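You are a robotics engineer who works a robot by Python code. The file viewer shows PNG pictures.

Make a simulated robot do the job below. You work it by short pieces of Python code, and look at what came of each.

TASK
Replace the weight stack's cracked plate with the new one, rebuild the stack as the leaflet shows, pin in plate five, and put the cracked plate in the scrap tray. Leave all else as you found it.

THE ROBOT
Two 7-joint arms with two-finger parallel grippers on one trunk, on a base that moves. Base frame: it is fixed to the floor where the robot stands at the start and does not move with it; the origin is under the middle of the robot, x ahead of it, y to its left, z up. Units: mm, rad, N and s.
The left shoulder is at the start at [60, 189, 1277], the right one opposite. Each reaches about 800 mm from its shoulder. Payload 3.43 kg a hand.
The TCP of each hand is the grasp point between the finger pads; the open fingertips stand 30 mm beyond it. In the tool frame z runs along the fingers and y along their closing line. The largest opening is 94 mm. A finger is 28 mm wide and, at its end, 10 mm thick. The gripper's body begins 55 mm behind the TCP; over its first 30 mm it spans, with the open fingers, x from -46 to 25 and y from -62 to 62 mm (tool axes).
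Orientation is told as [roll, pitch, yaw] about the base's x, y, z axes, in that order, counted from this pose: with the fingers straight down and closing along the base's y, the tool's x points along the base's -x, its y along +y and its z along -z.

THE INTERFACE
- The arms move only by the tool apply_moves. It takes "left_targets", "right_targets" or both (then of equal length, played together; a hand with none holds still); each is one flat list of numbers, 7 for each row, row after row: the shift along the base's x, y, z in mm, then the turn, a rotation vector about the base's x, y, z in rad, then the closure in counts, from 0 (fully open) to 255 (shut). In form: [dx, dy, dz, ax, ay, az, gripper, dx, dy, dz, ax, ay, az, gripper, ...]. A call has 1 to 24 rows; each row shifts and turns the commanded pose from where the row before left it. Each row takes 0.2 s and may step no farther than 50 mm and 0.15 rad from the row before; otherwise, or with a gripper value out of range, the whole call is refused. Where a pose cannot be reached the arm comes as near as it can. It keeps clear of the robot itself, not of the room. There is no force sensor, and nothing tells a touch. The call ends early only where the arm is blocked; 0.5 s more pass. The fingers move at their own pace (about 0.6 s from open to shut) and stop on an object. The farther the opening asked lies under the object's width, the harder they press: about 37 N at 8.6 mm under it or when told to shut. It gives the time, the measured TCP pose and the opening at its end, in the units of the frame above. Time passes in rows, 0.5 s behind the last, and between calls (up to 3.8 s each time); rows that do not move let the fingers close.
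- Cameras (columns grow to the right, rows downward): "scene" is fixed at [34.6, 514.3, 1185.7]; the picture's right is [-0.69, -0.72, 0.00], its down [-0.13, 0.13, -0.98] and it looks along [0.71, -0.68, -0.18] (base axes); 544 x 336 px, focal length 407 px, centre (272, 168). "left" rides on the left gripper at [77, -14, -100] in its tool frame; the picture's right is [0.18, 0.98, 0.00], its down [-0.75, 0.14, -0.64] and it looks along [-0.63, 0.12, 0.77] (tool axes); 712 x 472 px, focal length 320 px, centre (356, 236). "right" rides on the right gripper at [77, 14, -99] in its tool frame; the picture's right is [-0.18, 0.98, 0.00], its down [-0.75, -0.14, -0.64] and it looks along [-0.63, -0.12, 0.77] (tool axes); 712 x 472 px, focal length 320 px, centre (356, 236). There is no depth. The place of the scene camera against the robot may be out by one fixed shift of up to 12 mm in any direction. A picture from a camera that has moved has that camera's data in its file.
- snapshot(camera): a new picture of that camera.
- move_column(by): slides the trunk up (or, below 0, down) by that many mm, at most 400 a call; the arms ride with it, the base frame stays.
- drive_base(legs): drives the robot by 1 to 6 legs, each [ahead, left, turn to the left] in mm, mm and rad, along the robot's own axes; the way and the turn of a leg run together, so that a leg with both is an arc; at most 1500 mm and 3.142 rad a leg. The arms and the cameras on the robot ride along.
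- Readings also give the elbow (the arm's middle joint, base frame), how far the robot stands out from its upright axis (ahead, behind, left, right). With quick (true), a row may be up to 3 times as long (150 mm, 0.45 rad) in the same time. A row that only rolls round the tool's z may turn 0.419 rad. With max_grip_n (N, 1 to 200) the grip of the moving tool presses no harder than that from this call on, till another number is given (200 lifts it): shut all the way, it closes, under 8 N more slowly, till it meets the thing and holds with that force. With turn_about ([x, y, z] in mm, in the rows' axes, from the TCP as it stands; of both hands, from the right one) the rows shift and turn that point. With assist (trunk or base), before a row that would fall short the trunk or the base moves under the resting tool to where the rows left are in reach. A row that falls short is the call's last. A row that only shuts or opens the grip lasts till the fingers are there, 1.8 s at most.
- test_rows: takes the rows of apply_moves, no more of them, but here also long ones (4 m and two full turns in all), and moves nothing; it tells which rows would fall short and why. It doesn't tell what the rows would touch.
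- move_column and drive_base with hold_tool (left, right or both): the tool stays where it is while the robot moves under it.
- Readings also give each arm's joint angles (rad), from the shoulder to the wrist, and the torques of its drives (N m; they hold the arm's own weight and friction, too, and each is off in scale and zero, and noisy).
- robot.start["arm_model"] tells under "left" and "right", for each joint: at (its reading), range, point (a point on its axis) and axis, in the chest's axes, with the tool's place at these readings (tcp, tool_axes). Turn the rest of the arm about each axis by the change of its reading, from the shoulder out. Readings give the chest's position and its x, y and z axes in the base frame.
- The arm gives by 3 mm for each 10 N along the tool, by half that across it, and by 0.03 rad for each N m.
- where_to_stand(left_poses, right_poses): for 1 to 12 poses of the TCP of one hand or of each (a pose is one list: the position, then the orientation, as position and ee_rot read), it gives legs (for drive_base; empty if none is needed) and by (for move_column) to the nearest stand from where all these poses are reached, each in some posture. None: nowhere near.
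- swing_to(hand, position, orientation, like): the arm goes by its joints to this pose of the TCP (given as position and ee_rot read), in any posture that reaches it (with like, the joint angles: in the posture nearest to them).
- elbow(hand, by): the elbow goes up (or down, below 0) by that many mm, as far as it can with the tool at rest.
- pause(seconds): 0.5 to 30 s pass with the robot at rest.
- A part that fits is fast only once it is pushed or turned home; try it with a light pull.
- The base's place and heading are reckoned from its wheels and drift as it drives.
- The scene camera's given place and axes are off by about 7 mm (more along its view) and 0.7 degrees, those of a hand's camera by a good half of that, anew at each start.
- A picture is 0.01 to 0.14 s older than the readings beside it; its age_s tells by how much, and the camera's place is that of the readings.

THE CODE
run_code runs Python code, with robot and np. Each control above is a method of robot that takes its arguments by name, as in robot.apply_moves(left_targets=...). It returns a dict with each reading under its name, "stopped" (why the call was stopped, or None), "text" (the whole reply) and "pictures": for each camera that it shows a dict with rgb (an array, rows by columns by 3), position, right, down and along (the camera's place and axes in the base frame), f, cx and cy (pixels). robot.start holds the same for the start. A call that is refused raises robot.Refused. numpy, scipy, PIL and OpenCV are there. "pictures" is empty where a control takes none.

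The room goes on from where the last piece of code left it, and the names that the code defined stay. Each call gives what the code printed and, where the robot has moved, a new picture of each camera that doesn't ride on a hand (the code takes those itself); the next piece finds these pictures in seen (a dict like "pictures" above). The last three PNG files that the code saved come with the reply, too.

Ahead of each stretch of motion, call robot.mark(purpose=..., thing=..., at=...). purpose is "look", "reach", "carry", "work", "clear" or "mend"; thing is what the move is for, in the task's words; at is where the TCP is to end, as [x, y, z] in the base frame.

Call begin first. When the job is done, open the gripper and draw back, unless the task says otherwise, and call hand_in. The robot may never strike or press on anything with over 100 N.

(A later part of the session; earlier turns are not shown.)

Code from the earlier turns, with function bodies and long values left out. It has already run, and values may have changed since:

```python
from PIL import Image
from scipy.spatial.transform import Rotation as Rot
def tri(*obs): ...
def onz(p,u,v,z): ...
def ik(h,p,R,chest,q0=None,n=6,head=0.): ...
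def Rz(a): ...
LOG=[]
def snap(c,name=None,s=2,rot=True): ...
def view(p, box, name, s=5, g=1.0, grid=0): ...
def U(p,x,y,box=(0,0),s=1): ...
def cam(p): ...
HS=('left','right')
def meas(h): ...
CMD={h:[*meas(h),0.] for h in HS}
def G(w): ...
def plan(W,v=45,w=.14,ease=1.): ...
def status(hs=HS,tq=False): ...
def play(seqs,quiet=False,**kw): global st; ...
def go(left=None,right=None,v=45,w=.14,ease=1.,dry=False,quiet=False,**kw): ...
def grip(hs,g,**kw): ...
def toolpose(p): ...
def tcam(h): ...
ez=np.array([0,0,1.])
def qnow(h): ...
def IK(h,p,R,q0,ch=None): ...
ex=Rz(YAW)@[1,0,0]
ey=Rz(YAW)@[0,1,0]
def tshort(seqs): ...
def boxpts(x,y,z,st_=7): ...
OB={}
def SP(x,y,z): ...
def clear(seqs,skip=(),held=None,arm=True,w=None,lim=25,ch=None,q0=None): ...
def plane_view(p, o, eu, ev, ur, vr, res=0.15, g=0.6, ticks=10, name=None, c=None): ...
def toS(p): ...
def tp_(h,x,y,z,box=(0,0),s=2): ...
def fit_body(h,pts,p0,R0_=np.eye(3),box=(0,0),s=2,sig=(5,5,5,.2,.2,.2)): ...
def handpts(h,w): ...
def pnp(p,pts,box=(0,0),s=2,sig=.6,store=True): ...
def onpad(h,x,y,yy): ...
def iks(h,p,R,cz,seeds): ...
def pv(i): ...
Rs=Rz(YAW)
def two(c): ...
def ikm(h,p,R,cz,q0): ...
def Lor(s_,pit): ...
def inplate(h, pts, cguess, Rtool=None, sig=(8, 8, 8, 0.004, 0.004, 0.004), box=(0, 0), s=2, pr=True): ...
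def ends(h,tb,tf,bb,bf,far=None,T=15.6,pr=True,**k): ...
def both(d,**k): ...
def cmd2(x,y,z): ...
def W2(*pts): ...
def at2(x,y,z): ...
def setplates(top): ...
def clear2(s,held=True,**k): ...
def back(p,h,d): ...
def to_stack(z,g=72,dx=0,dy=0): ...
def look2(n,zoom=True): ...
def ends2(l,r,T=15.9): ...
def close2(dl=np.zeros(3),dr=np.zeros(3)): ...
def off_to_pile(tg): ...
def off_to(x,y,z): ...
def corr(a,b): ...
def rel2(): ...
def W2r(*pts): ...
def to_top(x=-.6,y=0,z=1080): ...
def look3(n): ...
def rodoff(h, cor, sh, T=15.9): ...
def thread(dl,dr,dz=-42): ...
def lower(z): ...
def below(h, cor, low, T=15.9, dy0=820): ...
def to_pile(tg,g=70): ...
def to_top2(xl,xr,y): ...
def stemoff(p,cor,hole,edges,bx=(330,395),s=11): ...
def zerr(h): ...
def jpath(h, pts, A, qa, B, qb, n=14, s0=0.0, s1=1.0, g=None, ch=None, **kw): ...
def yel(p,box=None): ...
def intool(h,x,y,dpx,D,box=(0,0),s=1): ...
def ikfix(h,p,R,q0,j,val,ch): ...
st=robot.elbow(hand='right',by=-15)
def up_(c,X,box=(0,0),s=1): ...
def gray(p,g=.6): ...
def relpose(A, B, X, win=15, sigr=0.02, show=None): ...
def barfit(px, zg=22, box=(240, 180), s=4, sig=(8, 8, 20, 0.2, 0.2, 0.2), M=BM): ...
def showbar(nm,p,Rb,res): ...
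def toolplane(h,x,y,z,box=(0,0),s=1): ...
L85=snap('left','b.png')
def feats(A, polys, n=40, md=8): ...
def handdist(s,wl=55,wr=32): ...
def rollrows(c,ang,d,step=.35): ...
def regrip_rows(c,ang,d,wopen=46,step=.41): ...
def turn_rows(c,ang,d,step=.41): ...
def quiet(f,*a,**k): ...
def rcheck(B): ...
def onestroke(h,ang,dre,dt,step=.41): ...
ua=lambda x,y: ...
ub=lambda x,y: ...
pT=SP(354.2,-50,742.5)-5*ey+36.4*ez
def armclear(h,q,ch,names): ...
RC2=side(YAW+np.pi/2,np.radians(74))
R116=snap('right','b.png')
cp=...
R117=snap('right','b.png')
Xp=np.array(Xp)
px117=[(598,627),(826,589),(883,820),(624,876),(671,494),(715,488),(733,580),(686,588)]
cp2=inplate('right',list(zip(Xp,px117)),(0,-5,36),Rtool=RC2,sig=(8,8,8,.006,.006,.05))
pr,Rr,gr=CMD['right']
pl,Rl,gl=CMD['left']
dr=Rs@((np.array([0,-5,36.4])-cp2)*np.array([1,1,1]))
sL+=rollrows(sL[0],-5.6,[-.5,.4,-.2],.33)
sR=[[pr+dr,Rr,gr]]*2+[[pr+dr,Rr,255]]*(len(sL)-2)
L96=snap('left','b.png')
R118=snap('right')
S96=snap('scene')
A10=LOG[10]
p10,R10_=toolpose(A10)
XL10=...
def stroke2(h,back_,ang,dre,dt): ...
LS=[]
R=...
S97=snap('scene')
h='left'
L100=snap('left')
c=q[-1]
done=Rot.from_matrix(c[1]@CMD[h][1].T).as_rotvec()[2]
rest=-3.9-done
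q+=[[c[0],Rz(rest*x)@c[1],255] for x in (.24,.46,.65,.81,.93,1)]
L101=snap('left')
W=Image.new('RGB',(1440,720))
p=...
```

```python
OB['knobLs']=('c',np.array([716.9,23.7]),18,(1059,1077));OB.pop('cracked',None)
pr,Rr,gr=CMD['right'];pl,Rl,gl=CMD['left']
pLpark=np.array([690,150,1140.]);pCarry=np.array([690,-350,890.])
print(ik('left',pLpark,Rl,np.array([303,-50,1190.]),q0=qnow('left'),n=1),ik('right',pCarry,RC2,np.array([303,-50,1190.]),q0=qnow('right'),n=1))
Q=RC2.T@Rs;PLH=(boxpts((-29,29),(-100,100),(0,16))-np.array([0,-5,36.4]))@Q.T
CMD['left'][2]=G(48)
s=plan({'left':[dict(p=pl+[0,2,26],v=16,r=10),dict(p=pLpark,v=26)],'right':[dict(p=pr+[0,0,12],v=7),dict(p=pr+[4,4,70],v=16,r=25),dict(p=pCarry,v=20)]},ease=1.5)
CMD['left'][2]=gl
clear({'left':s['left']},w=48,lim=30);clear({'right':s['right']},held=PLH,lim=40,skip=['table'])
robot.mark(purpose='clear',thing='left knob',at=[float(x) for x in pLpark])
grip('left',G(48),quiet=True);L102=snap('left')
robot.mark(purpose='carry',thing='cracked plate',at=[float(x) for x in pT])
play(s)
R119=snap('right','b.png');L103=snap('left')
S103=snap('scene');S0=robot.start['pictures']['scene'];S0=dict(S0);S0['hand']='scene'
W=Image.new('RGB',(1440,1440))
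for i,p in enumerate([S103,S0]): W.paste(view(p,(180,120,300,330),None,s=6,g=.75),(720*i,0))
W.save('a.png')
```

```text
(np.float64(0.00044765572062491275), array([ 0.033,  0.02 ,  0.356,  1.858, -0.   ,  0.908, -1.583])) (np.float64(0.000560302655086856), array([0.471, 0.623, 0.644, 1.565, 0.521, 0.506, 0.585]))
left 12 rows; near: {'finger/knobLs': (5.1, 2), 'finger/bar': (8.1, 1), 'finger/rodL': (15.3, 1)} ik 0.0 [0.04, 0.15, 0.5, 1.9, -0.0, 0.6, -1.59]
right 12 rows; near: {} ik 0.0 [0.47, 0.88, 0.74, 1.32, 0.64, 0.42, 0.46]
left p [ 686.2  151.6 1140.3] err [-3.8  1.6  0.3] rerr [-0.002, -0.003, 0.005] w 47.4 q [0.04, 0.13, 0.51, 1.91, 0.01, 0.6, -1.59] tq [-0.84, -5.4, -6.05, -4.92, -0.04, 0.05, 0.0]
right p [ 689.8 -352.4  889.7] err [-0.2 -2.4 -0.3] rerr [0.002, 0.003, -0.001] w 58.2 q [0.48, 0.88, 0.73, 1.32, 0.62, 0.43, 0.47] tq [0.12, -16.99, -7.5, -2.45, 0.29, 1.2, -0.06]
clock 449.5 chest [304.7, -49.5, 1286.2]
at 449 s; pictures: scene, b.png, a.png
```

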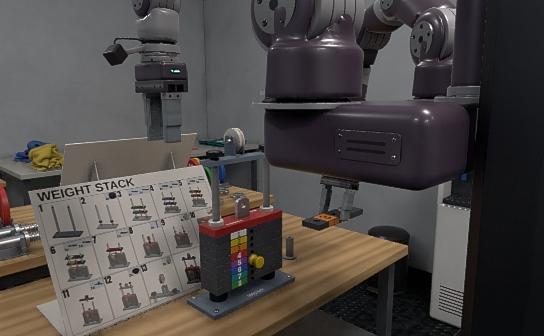

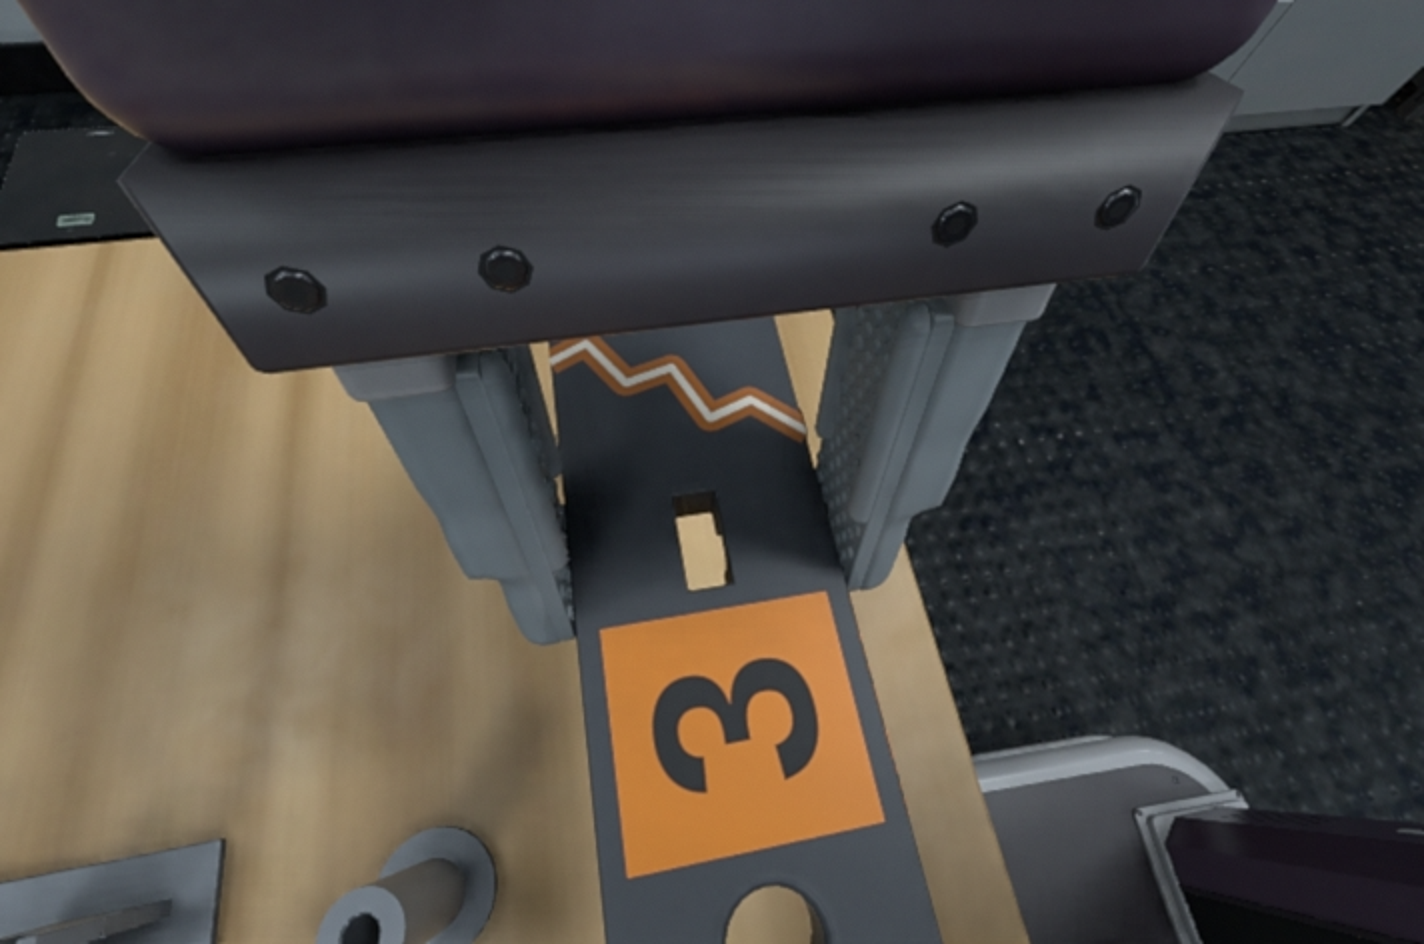

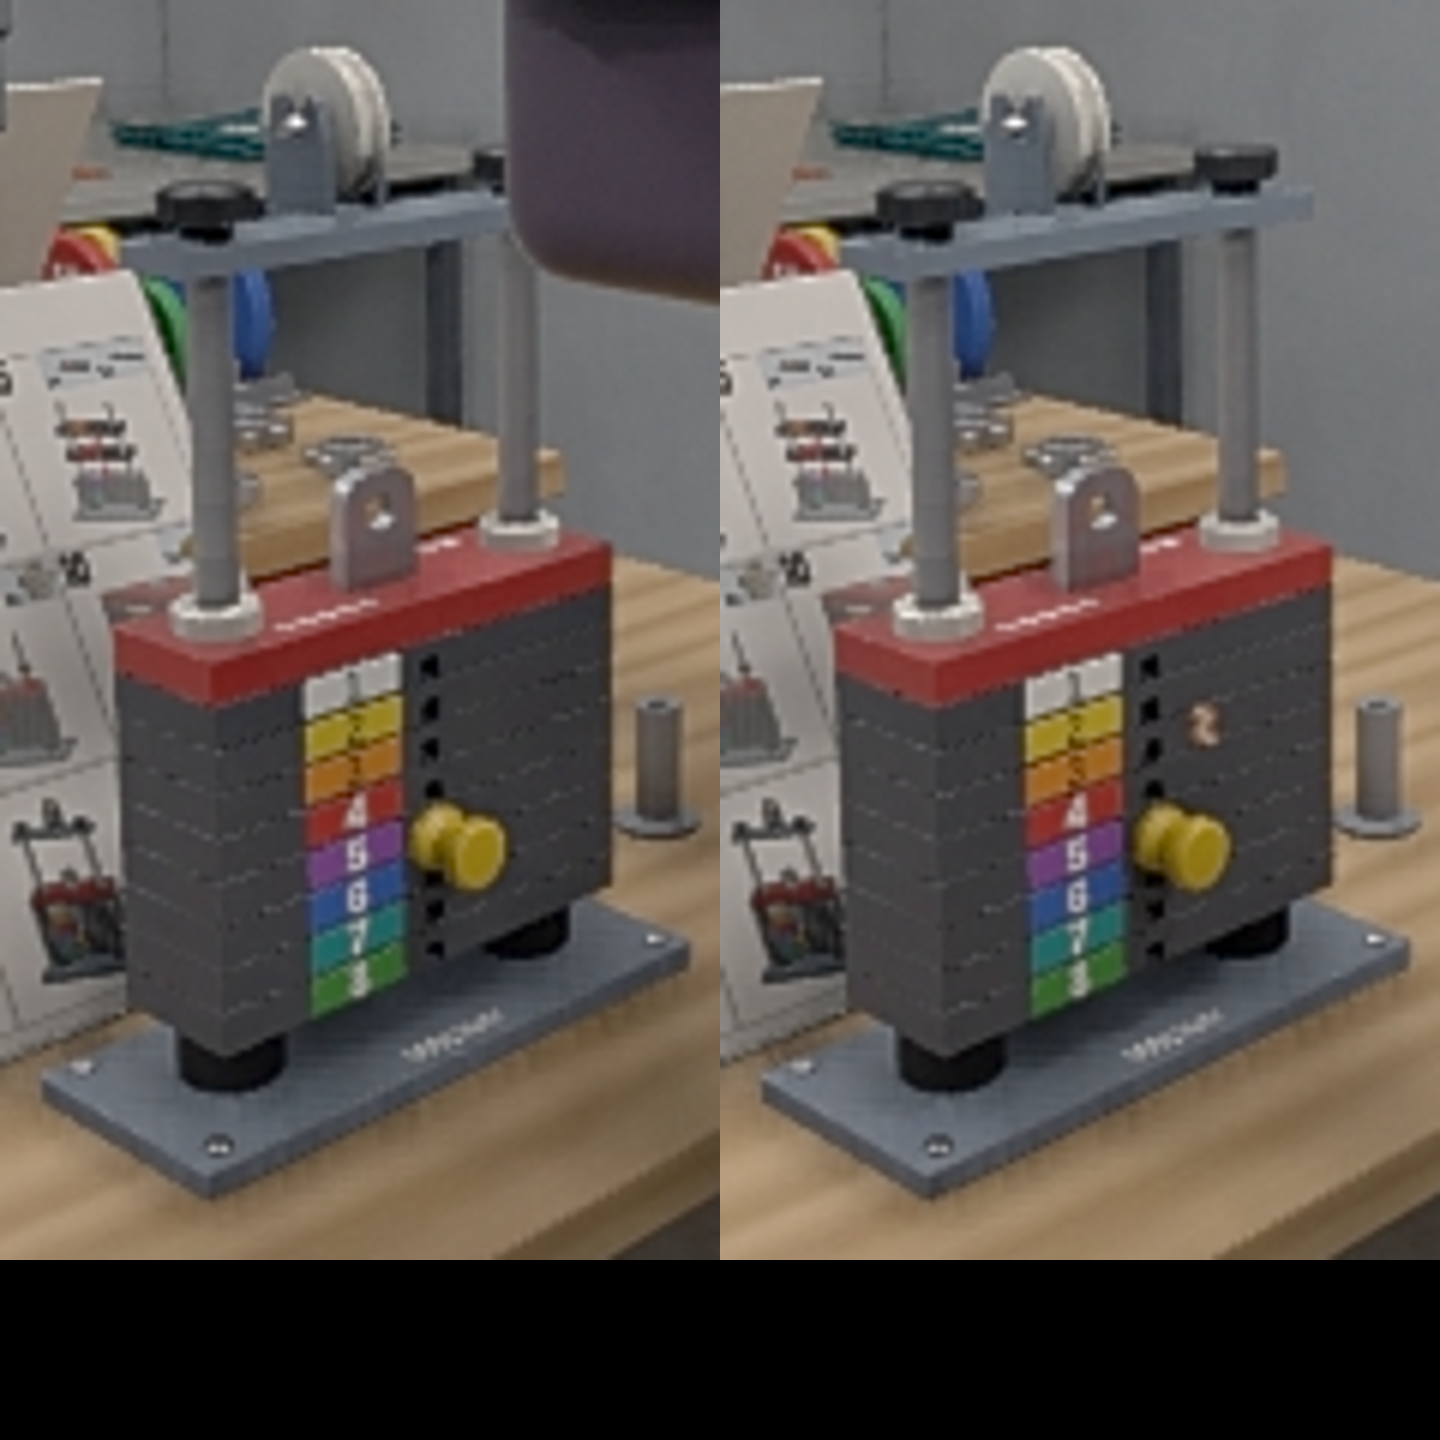

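```python
print('column foot corner',tri(U(cam(R119),1137,812,(0,0),2),U(cam(R117),1197,922,(0,0),2),U(cam(L85),215,872,(0,0),2))) 
print(tri(U(cam(R119),1137,812,(0,0),2),U(cam(R117),1197,922,(0,0),2)),tri(U(cam(R119),1137,812,(0,0),2),U(cam(L85),295,895,(0,0),2)))
print(st['stands out'] if 'stands out' in st else list(st.keys()))
ch=np.array([498,-49.5,1196.]);q=IK('right',pCarry+[195,0,0],RC2,qnow('right'),ch)
save=list(CMD['right']);CMD['right']=[pCarry+[195,0,0],RC2,255.]
pTo=SP(354.2,-50,742.5)+Rs@np.array([0,-5,36.4])
WR=[dict(p=[1040,-270,880],r=60,v=30),dict(p=pTo+[0,-15,75],r=30,v=30),dict(p=pTo+[0,0,40],v=15),dict(p=pTo)]
s=plan({'right':WR},30,.14,1.5)
clear(s,held=PLH,lim=45,ch=ch,q0=q,skip=['table'])
for k in s['right'][::2]:
    q=IK('right',k[0],k[1],q,ch);print(np.round(k[0]),np.round(q,2))
CMD['right']=save
```

```text
column foot corner (array([ 176.196, -173.288,  253.096]), array([31.25 , 31.678, 62.925]))
(array([ 200.879, -173.699,  233.41 ]), array([0.192, 0.192])) (array([ 201.458, -172.943,  232.181]), array([1.507, 1.507]))
[442.0, 244.0, 304.0, 417.0]
right 17 rows; near: {'finger/tray': (-10.8, 17), 'held/tray': (-9.3, 16), 'finger/leaffoot': (32.2, 17), 'held/leaffoot': (42.0, 17)} ik 0.0 [-0.17, 1.56, 0.16, 0.64, 0.4, 0.79, 1.42]
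[ 893. -346.  889.] [0.45 0.64 0.67 1.51 0.52 0.51 0.61]
[ 942. -321.  886.] [0.35 0.75 0.59 1.4  0.49 0.58 0.76]
[ 993. -294.  883.] [0.25 0.88 0.49 1.24 0.45 0.66 0.91]
[1035. -256.  877.] [0.15 1.01 0.39 1.1  0.42 0.73 1.06]
[1055. -203.  869.] [0.04 1.1  0.35 1.02 0.42 0.75 1.18]
[1067. -147.  860.] [-0.07  1.18  0.3   0.94  0.41  0.76  1.3 ]
[1075. -106.  843.] [-0.15  1.3   0.24  0.84  0.4   0.78  1.39]
[1075.  -95.  814.] [-0.17  1.41  0.21  0.75  0.4   0.78  1.41]
[1075.  -95.  779.] [-0.17  1.56  0.15  0.64  0.4   0.79  1.42]
at 449 s; pictures: none, as the robot has not moved
```

```python
before={h:meas(h) for h in HS}
st=robot.move_column(by=-90,hold_tool='both');print(st['stopped']);status(HS)
assert not st['stopped']
st=robot.drive_base(legs=[[195,0,0]]);print(st['stopped'],st['robot x, y, heading'] if 'robot x, y, heading' in st else st['text'])
for h in HS:
    p,R=meas(h);CMD[h][0]=CMD[h][0]+(p-before[h][0]);CMD[h][1]=Rz(Rot.from_matrix(R@before[h][1].T).as_rotvec()[2])@CMD[h][1]
status(HS,True)
R120=snap('right','b.png');L104=snap('left','a.png')
```

```text
None
left p [ 685.9  151.4 1141.9] err [-4.1  1.4  1.9] rerr [-0.002, -0.003, 0.005] w 47.4 q [0.04, -0.04, 0.46, 1.83, 0.0, 0.89, -1.59] 
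right p [ 689.9 -352.2  890.2] err [-0.1 -2.2  0.2] rerr [0.002, 0.003, -0.001] w 58.2 q [0.48, 0.61, 0.72, 1.49, 0.51, 0.52, 0.6] 
clock 451.6 chest [303.6, -47.2, 1199.2]
None [495.3, -45.0, -0.002]
left p [ 880.6  150.1 1139.8] err [-3.8  1.6  0.3] rerr [-0.004, 0.002, 0.005] w 47.4 q [0.04, -0.04, 0.46, 1.82, 0.0, 0.89, -1.59] tq [-0.21, -5.03, -6.03, -6.0, -0.01, -0.07, -0.04]
right p [ 882.8 -354.   889.1] err [-0.2 -2.4 -0.3] rerr [-0.0, 0.005, -0.001] w 58.2 q [0.48, 0.61, 0.72, 1.48, 0.51, 0.52, 0.6] tq [0.43, -16.8, -8.06, -2.61, 0.37, 1.06, -0.04]
clock 453.7 chest [497.7, -48.3, 1200.4]
at 454 s; pictures: scene, b.png, a.png
```

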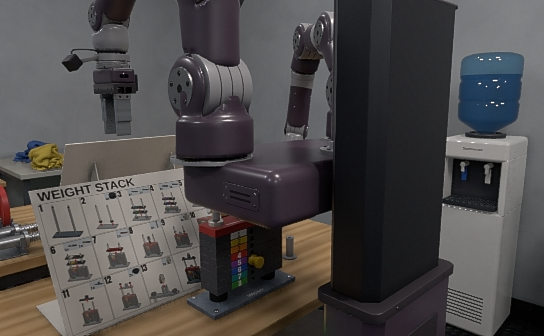

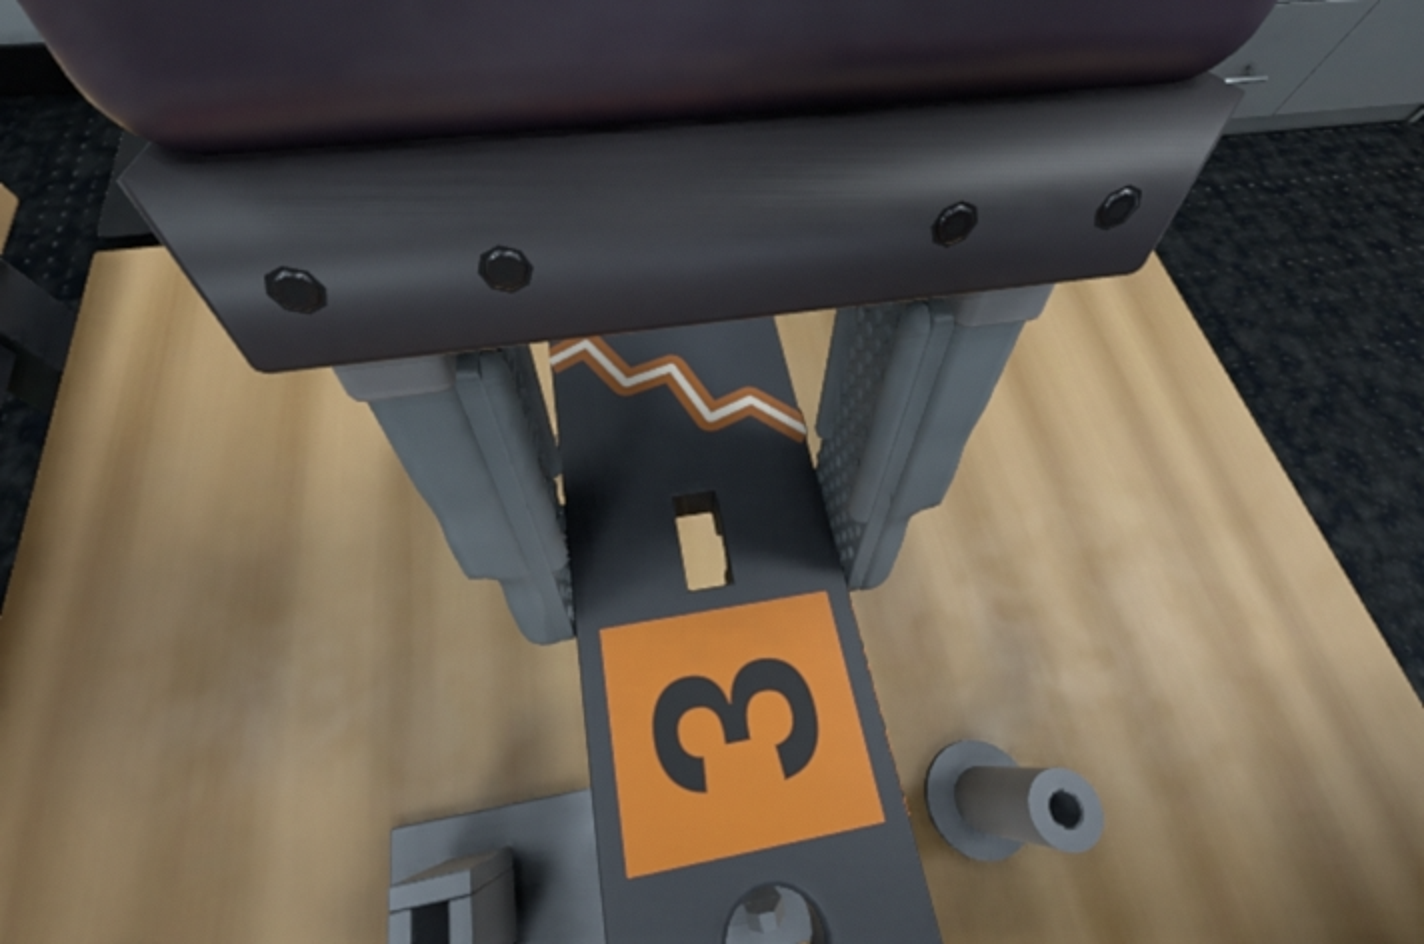

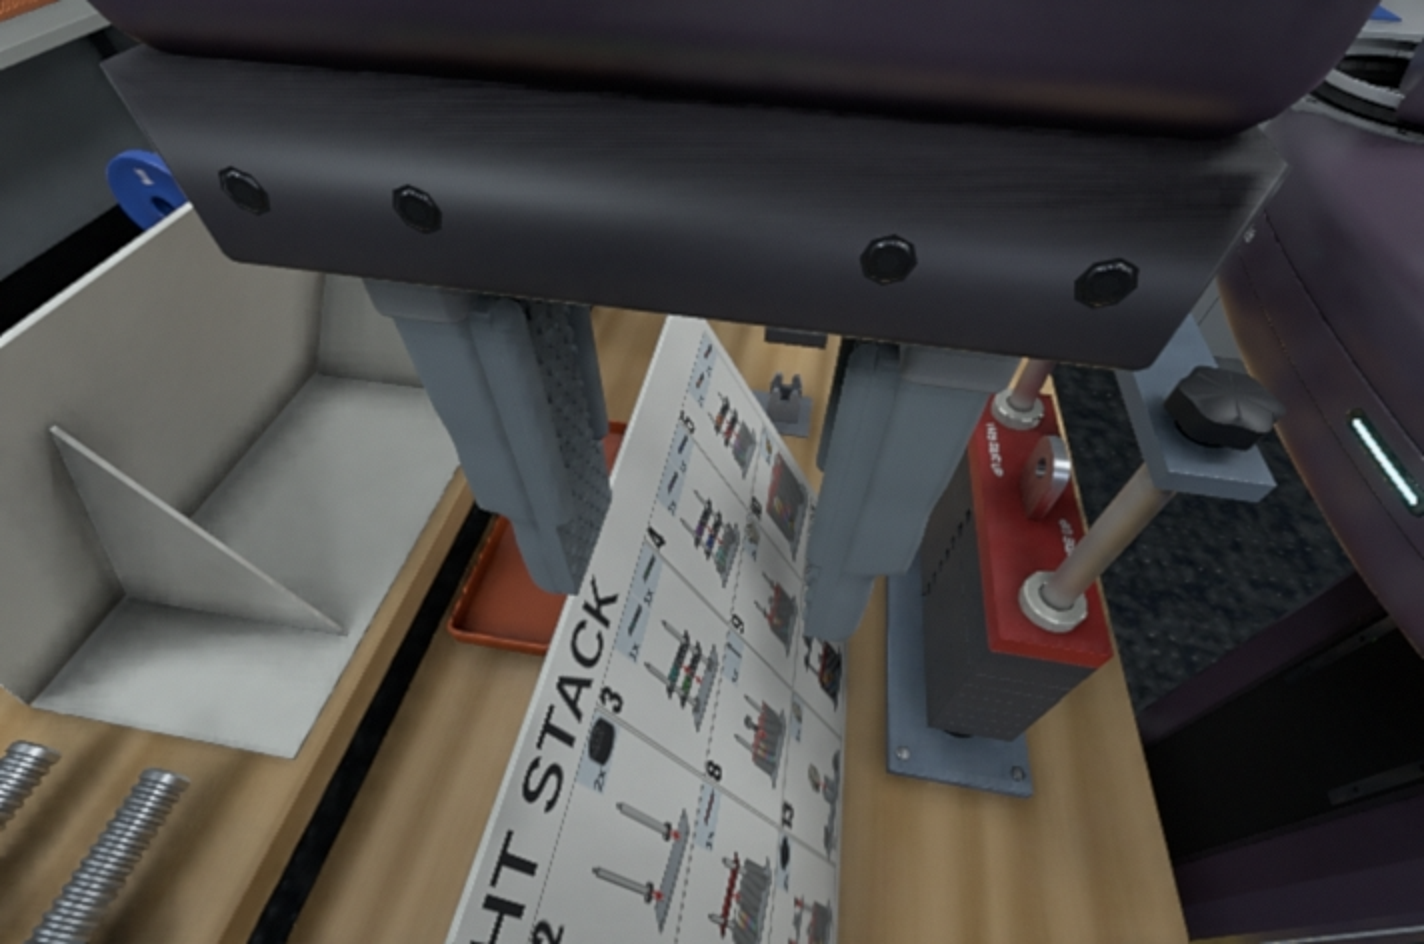

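```python
ph=onz(*U(cam(R120),1066,808,(0,0),2),800.5);drift=(ph-np.array([785.9,-274.4,800.5]));print('pin holder seen at',ph,drift)
print('left view: base bolts',toS(onz(*U(cam(L104),903,752,(0,0),2),753)),toS(onz(*U(cam(L104),1018,773,(0,0),2),753)),'tray BL',toS(onz(*U(cam(L104),448,635,(0,0),2),761)))
assert np.linalg.norm(drift)<12
off=np.array([.2,2.4,.3]);pTo2=pTo+drift+off
WR=[dict(p=[1040,-275,882],R=RC2,r=60,v=30),dict(p=pTo2+[0,-22,78],r=25,v=30),dict(p=pTo2+[0,0,48],v=14)]
s=plan({'right':WR},30,.14,2)
clear(s,held=PLH,lim=45,skip=['table']);print(tshort(s))
robot.mark(purpose='carry',thing='cracked plate',at=[float(x) for x in pTo+drift])
play(s)
R121=snap('right','b.png');L105=snap('left','a.png')
```

```text
pin holder seen at [ 783.895 -275.698  800.5  ] [-2.005 -1.298  0.   ]
left view: base bolts [ 39.492 110.837 753.   ] [-40.192 111.247 753.   ] tray BL [394.237  85.715 761.   ]
right 16 rows; near: {'held/tray': (29.8, 16), 'finger/tray': (33.5, 16)} ik 0.0 [-0.17, 1.36, 0.25, 0.76, 0.4, 0.77, 1.41]
every row is in reach
right p [1071.7  -96.6  828.7] err [-1.717 -3.119  1.5  ] rerr [-0.0, 0.003, -0.005] w 58.2 q [-0.17, 1.34, 0.26, 0.77, 0.4, 0.78, 1.41] tq [-0.27, -23.35, -10.98, -6.82, 0.91, 0.35, -0.01]
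clock 458.0 chest [496.3, -47.5, 1200.7]
at 458 s; pictures: scene, b.png, a.png
```

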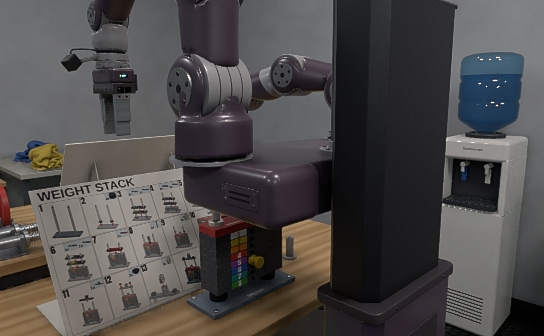

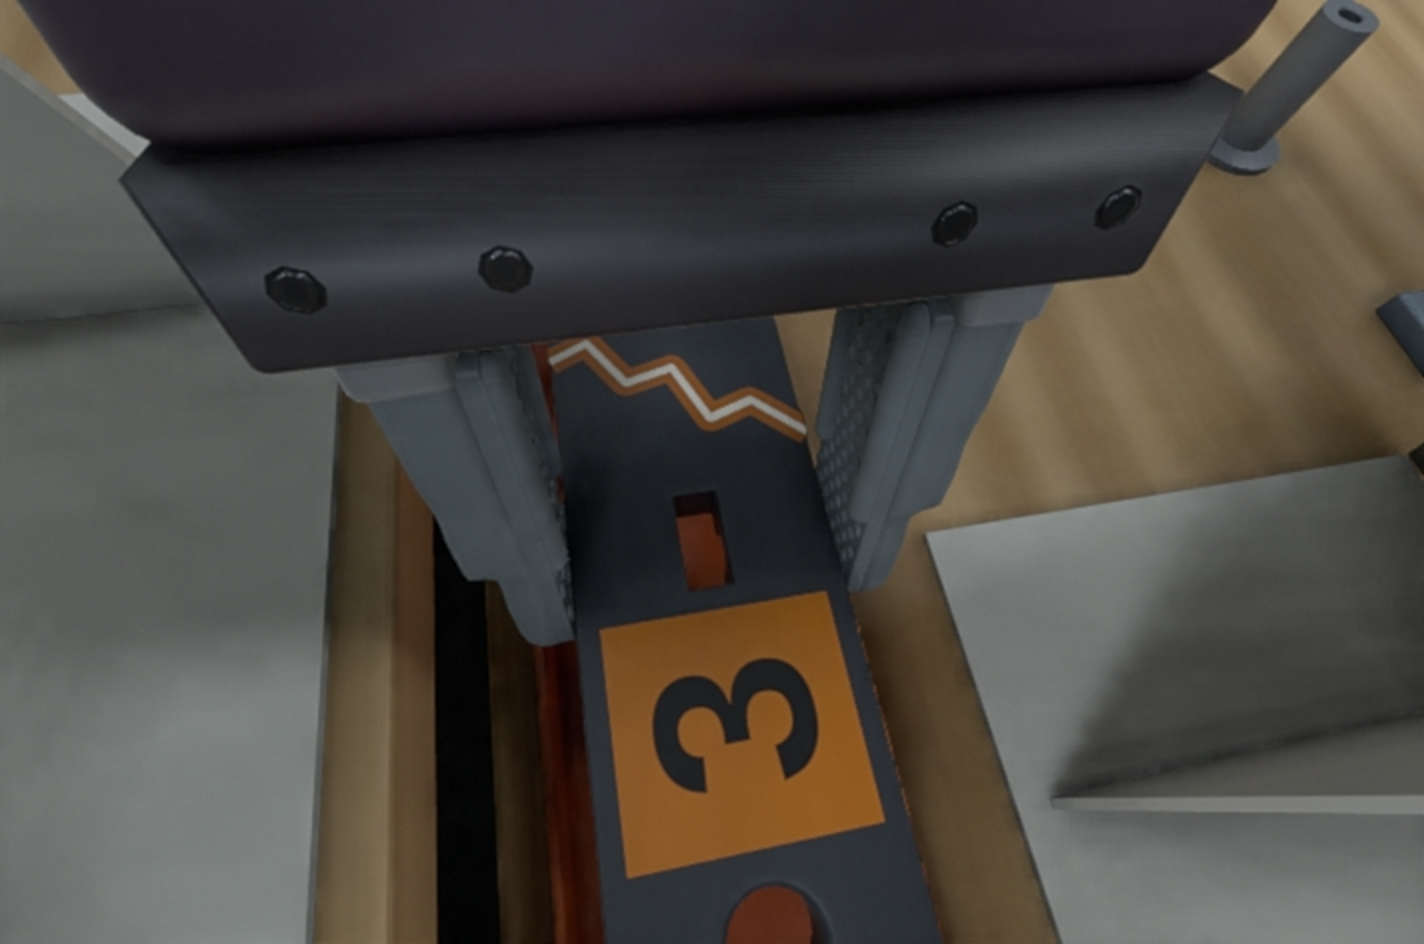

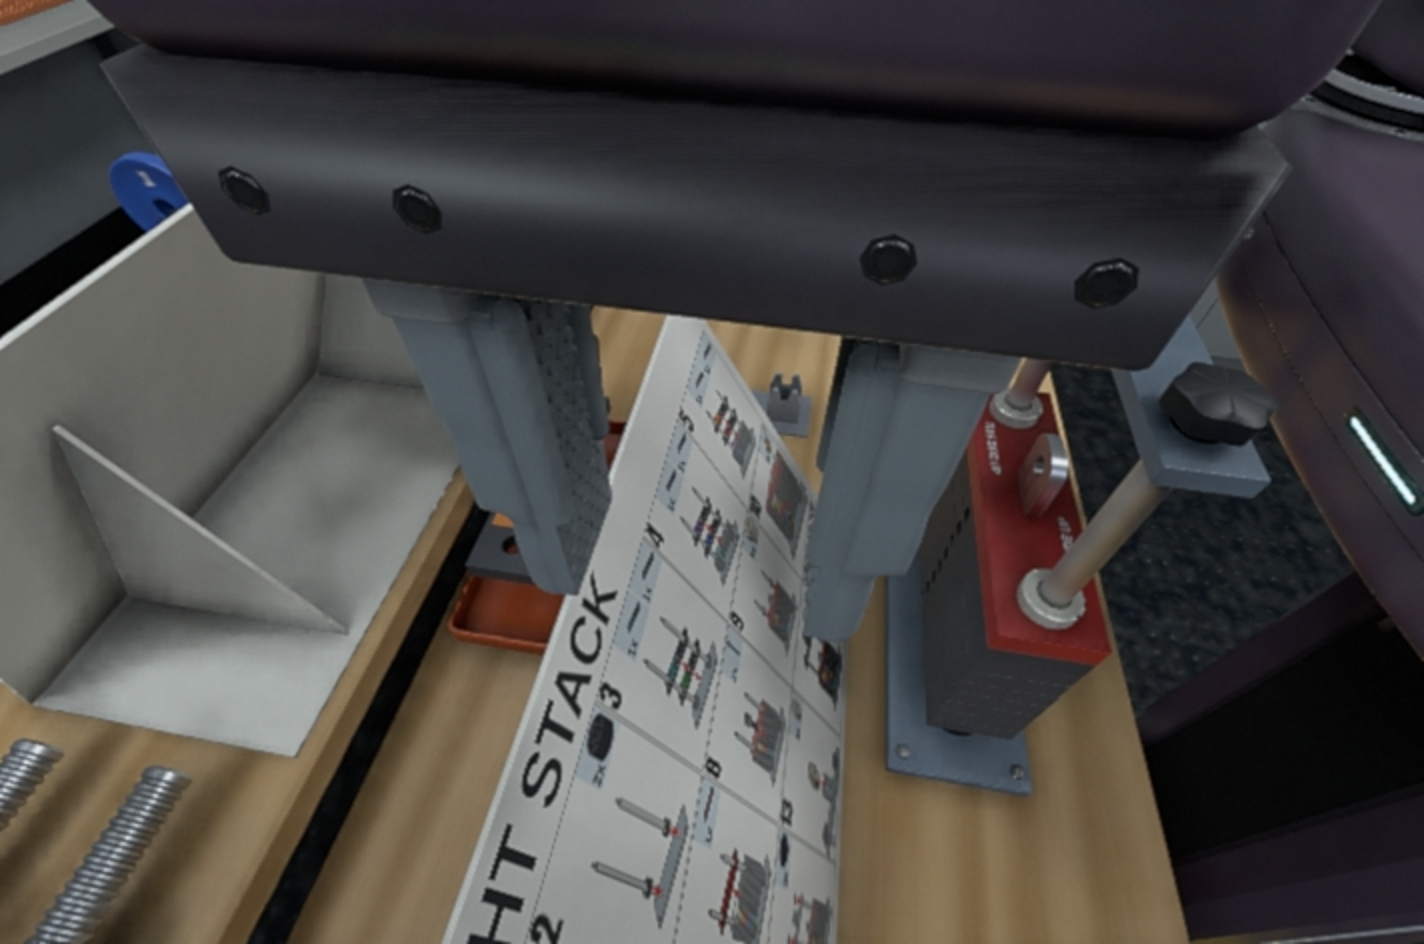

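```python
view(R121,(240,290,490,472),'a.png',s=5.6,g=.5)
c=cam(R121);p121,R121_=toolpose(R121)
print('tcp',toS(p121),'foot corner now',toS(onz(*U(c,926,534,(0,0),2),741)),'before',toS(onz(*U(cam(LOG[98]),181,658,(505,160),7),741)))
pp=p121+R121_@RC2.T@Rs@(-np.array([0,-5,36.4]));print('plate centre',toS(pp))
for x,y in [(536,650),(546,800),(555,940)]: print('back rim outer',toS(onz(*U(c,x,y,(0,0),2),761)))
```

```text
tcp [351.456 -56.698 829.068] foot corner now [269.312 -62.081 741.   ] before [273.047 -59.876 741.   ]
plate centre [351.402 -51.709 792.667]
back rim outer [397.118 -42.615 761.   ]
back rim outer [397.349  -5.443 761.   ]
back rim outer [397.607  24.026 761.   ]
at 458 s; pictures: a.png
```

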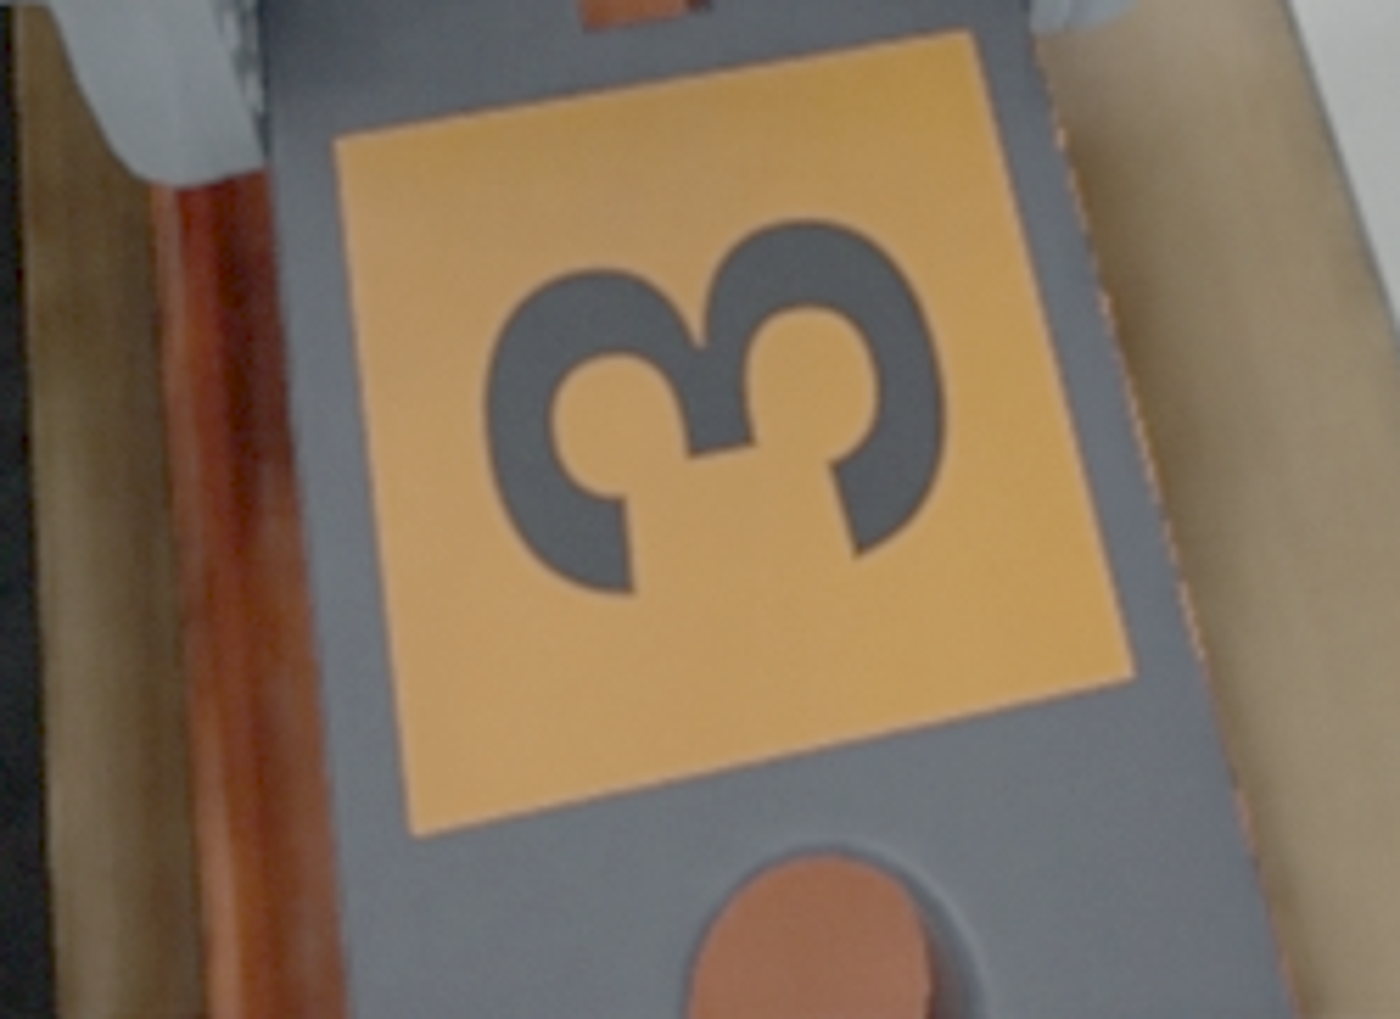

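```python
B_=[toS(onz(*U(c,x,y,(240,290),5.6),761)) for x,y in [(151,200),(178,560),(210,1000)]];F_=[toS(onz(*U(c,x,y,(240,290),5.6),761)) for x,y in [(1062,130),(1150,470),(1200,660),(1298,1000)]]
print(np.round(B_,1),np.round(F_,1))
PB=[toS(onz(*U(c,x,y,(240,290),5.6),808.7)) for x,y in [(270,200),(300,500),(350,1000),(1035,40),(1205,690),(1285,1000)]];print(np.round(PB,1))
print(toS(onz(*U(cam(L105),468,564,(0,0),2),808.7)),toS(onz(*U(cam(L105),449,633,(0,0),2),761)))
```

```text
[[397.7 -42.3 761. ]
 [397.6 -10.1 761. ]
 [397.6  23.5 761. ]] [[306.9 -33.4 761. ]
 [307.4  -1.  761. ]
 [307.5  15.1 761. ]
 [307.1  41.4 761. ]]
[[380.7 -32.1 808.7]
 [380.7 -12.  808.7]
 [380.6  16.6 808.7]
 [322.3 -33.9 808.7]
 [322.8  10.6 808.7]
 [323.1  28.  808.7]]
[379.509  46.859 808.7  ] [393.679  84.124 761.   ]
at 458 s; pictures: none, as the robot has not moved
```

```python
pr,Rr,gr=CMD['right']
go(right=[dict(p=pr+.7*ex+3*ey-28*ez,v=12),dict(p=pr+.7*ex+3*ey-44*ez,v=7),dict(p=pr+.7*ex+3*ey-51.5*ez,v=4)],ease=.8)
R122=snap('right','b.png');view(R122,(215,290,515,472),'a.png',s=4.6,g=.5)
```

```text
right p [1072.7  -92.7  778.1] err [-1.317 -2.24   2.4  ] rerr [0.003, 0.002, -0.005] w 58.2 q [-0.17, 1.56, 0.18, 0.61, 0.39, 0.8, 1.43] tq [-0.64, -21.45, -9.82, -6.31, 0.64, 0.02, 0.09]
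clock 459.8 chest [496.0, -47.7, 1199.4]
at 460 s; pictures: scene, b.png, a.png
```

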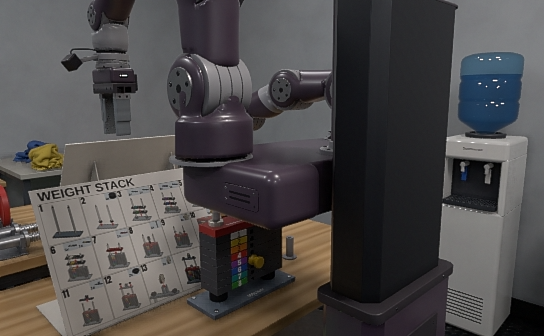

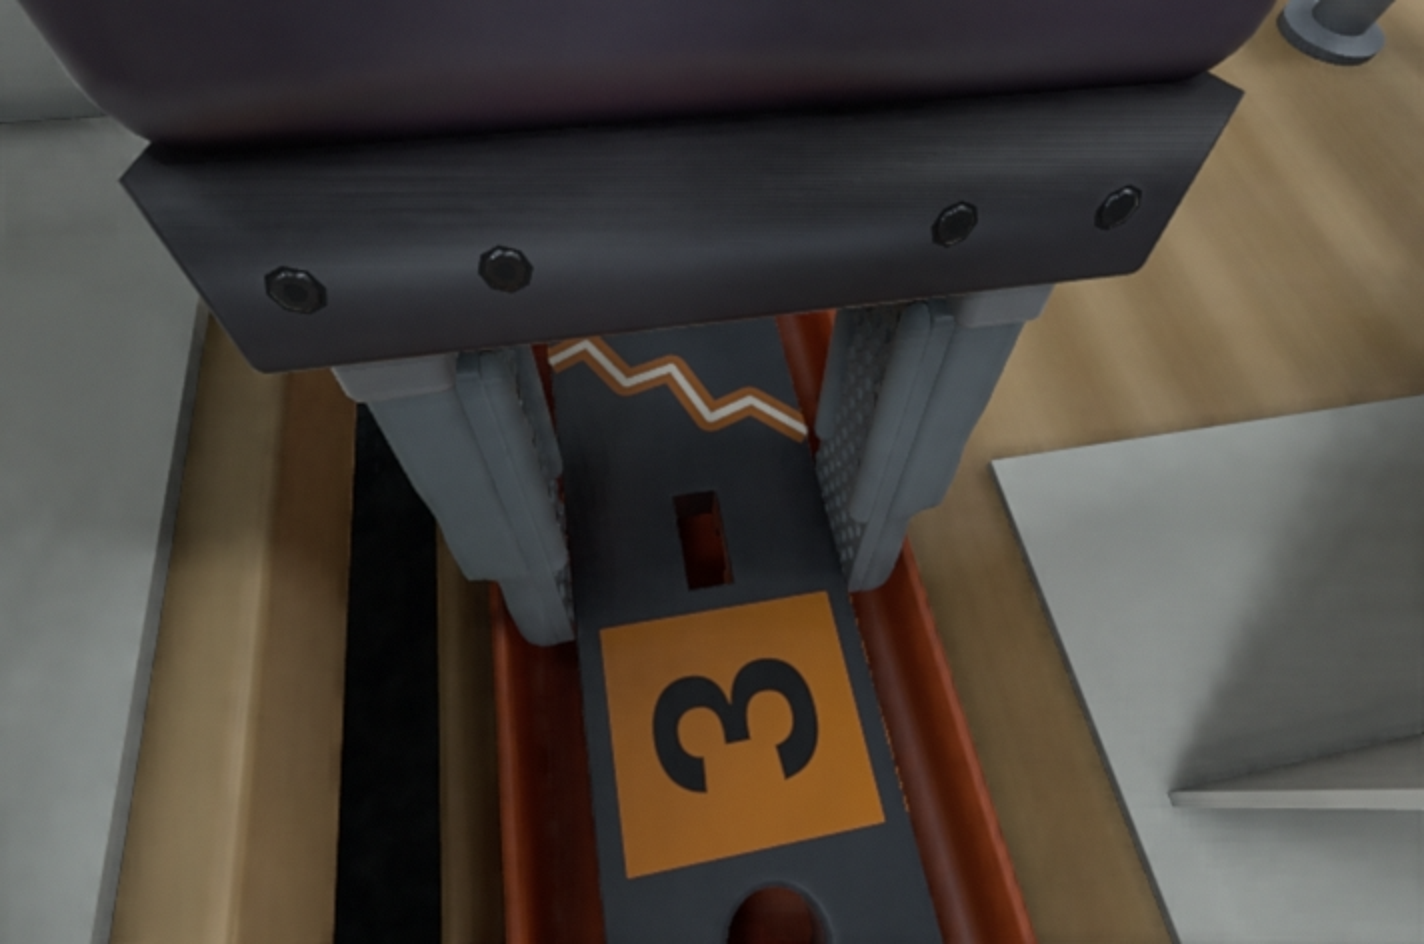

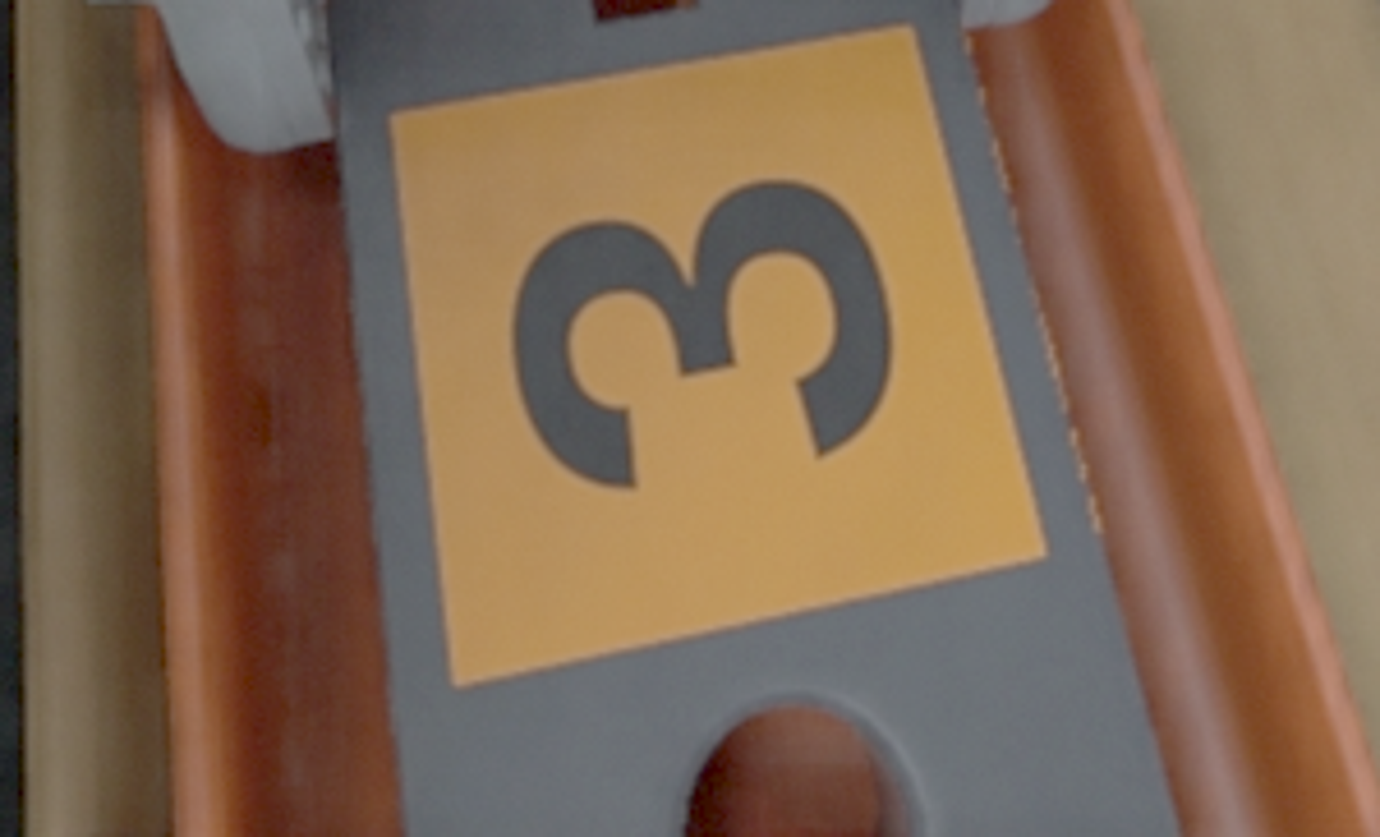

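```python
pr,Rr,gr=CMD['right']
pEnd=np.array([1040,-175,930.])
robot.mark(purpose='clear',thing='cracked plate',at=[float(x) for x in pEnd])
grip('right',G(62.3))
R123=snap('right')
WR=[dict(p=pr+[0,0,30],v=12),dict(p=pr+[0,0,70],v=22,r=25),dict(p=[1066,-112,935],v=28,g=G(80))]
s=plan({'right':WR},28,.14,1.5);clear(s,lim=45,skip=['table','tray'])
robot.mark(purpose='clear',thing='cracked plate',at=[1066.,-112.,935.])
play(s)
R124=snap('right','b.png');L106=snap('left','a.png');snap('scene','s.png');
```

```text
right p [1072.3  -92.5  776.6] err [-1.717 -2.04   0.9  ] rerr [-0.001, -0.001, -0.004] w 61.9 q [-0.17, 1.58, 0.16, 0.6, 0.39, 0.8, 1.44] tq [-1.24, -15.46, -6.58, -3.79, 0.23, 0.01, 0.03]
clock 461.4 chest [494.1, -47.8, 1200.3]
right 10 rows; near: {'finger/leaffoot': (29.1, 1), 'arm/leaflet': (40.4, 1)} ik 0.0 [-0.13, 1.02, 0.3, 1.0, 0.38, 0.83, 1.41]
right p [1064.1 -114.2  935.3] err [-1.9 -2.2  0.3] rerr [-0.003, -0.001, -0.002] w 80.3 q [-0.13, 0.99, 0.32, 1.02, 0.38, 0.82, 1.4] tq [-0.67, -16.0, -7.67, -4.32, 0.18, 0.16, 0.01]
clock 464.1 chest [494.3, -47.9, 1200.2]
at 464 s; pictures: scene, b.png, a.png, s.png
```

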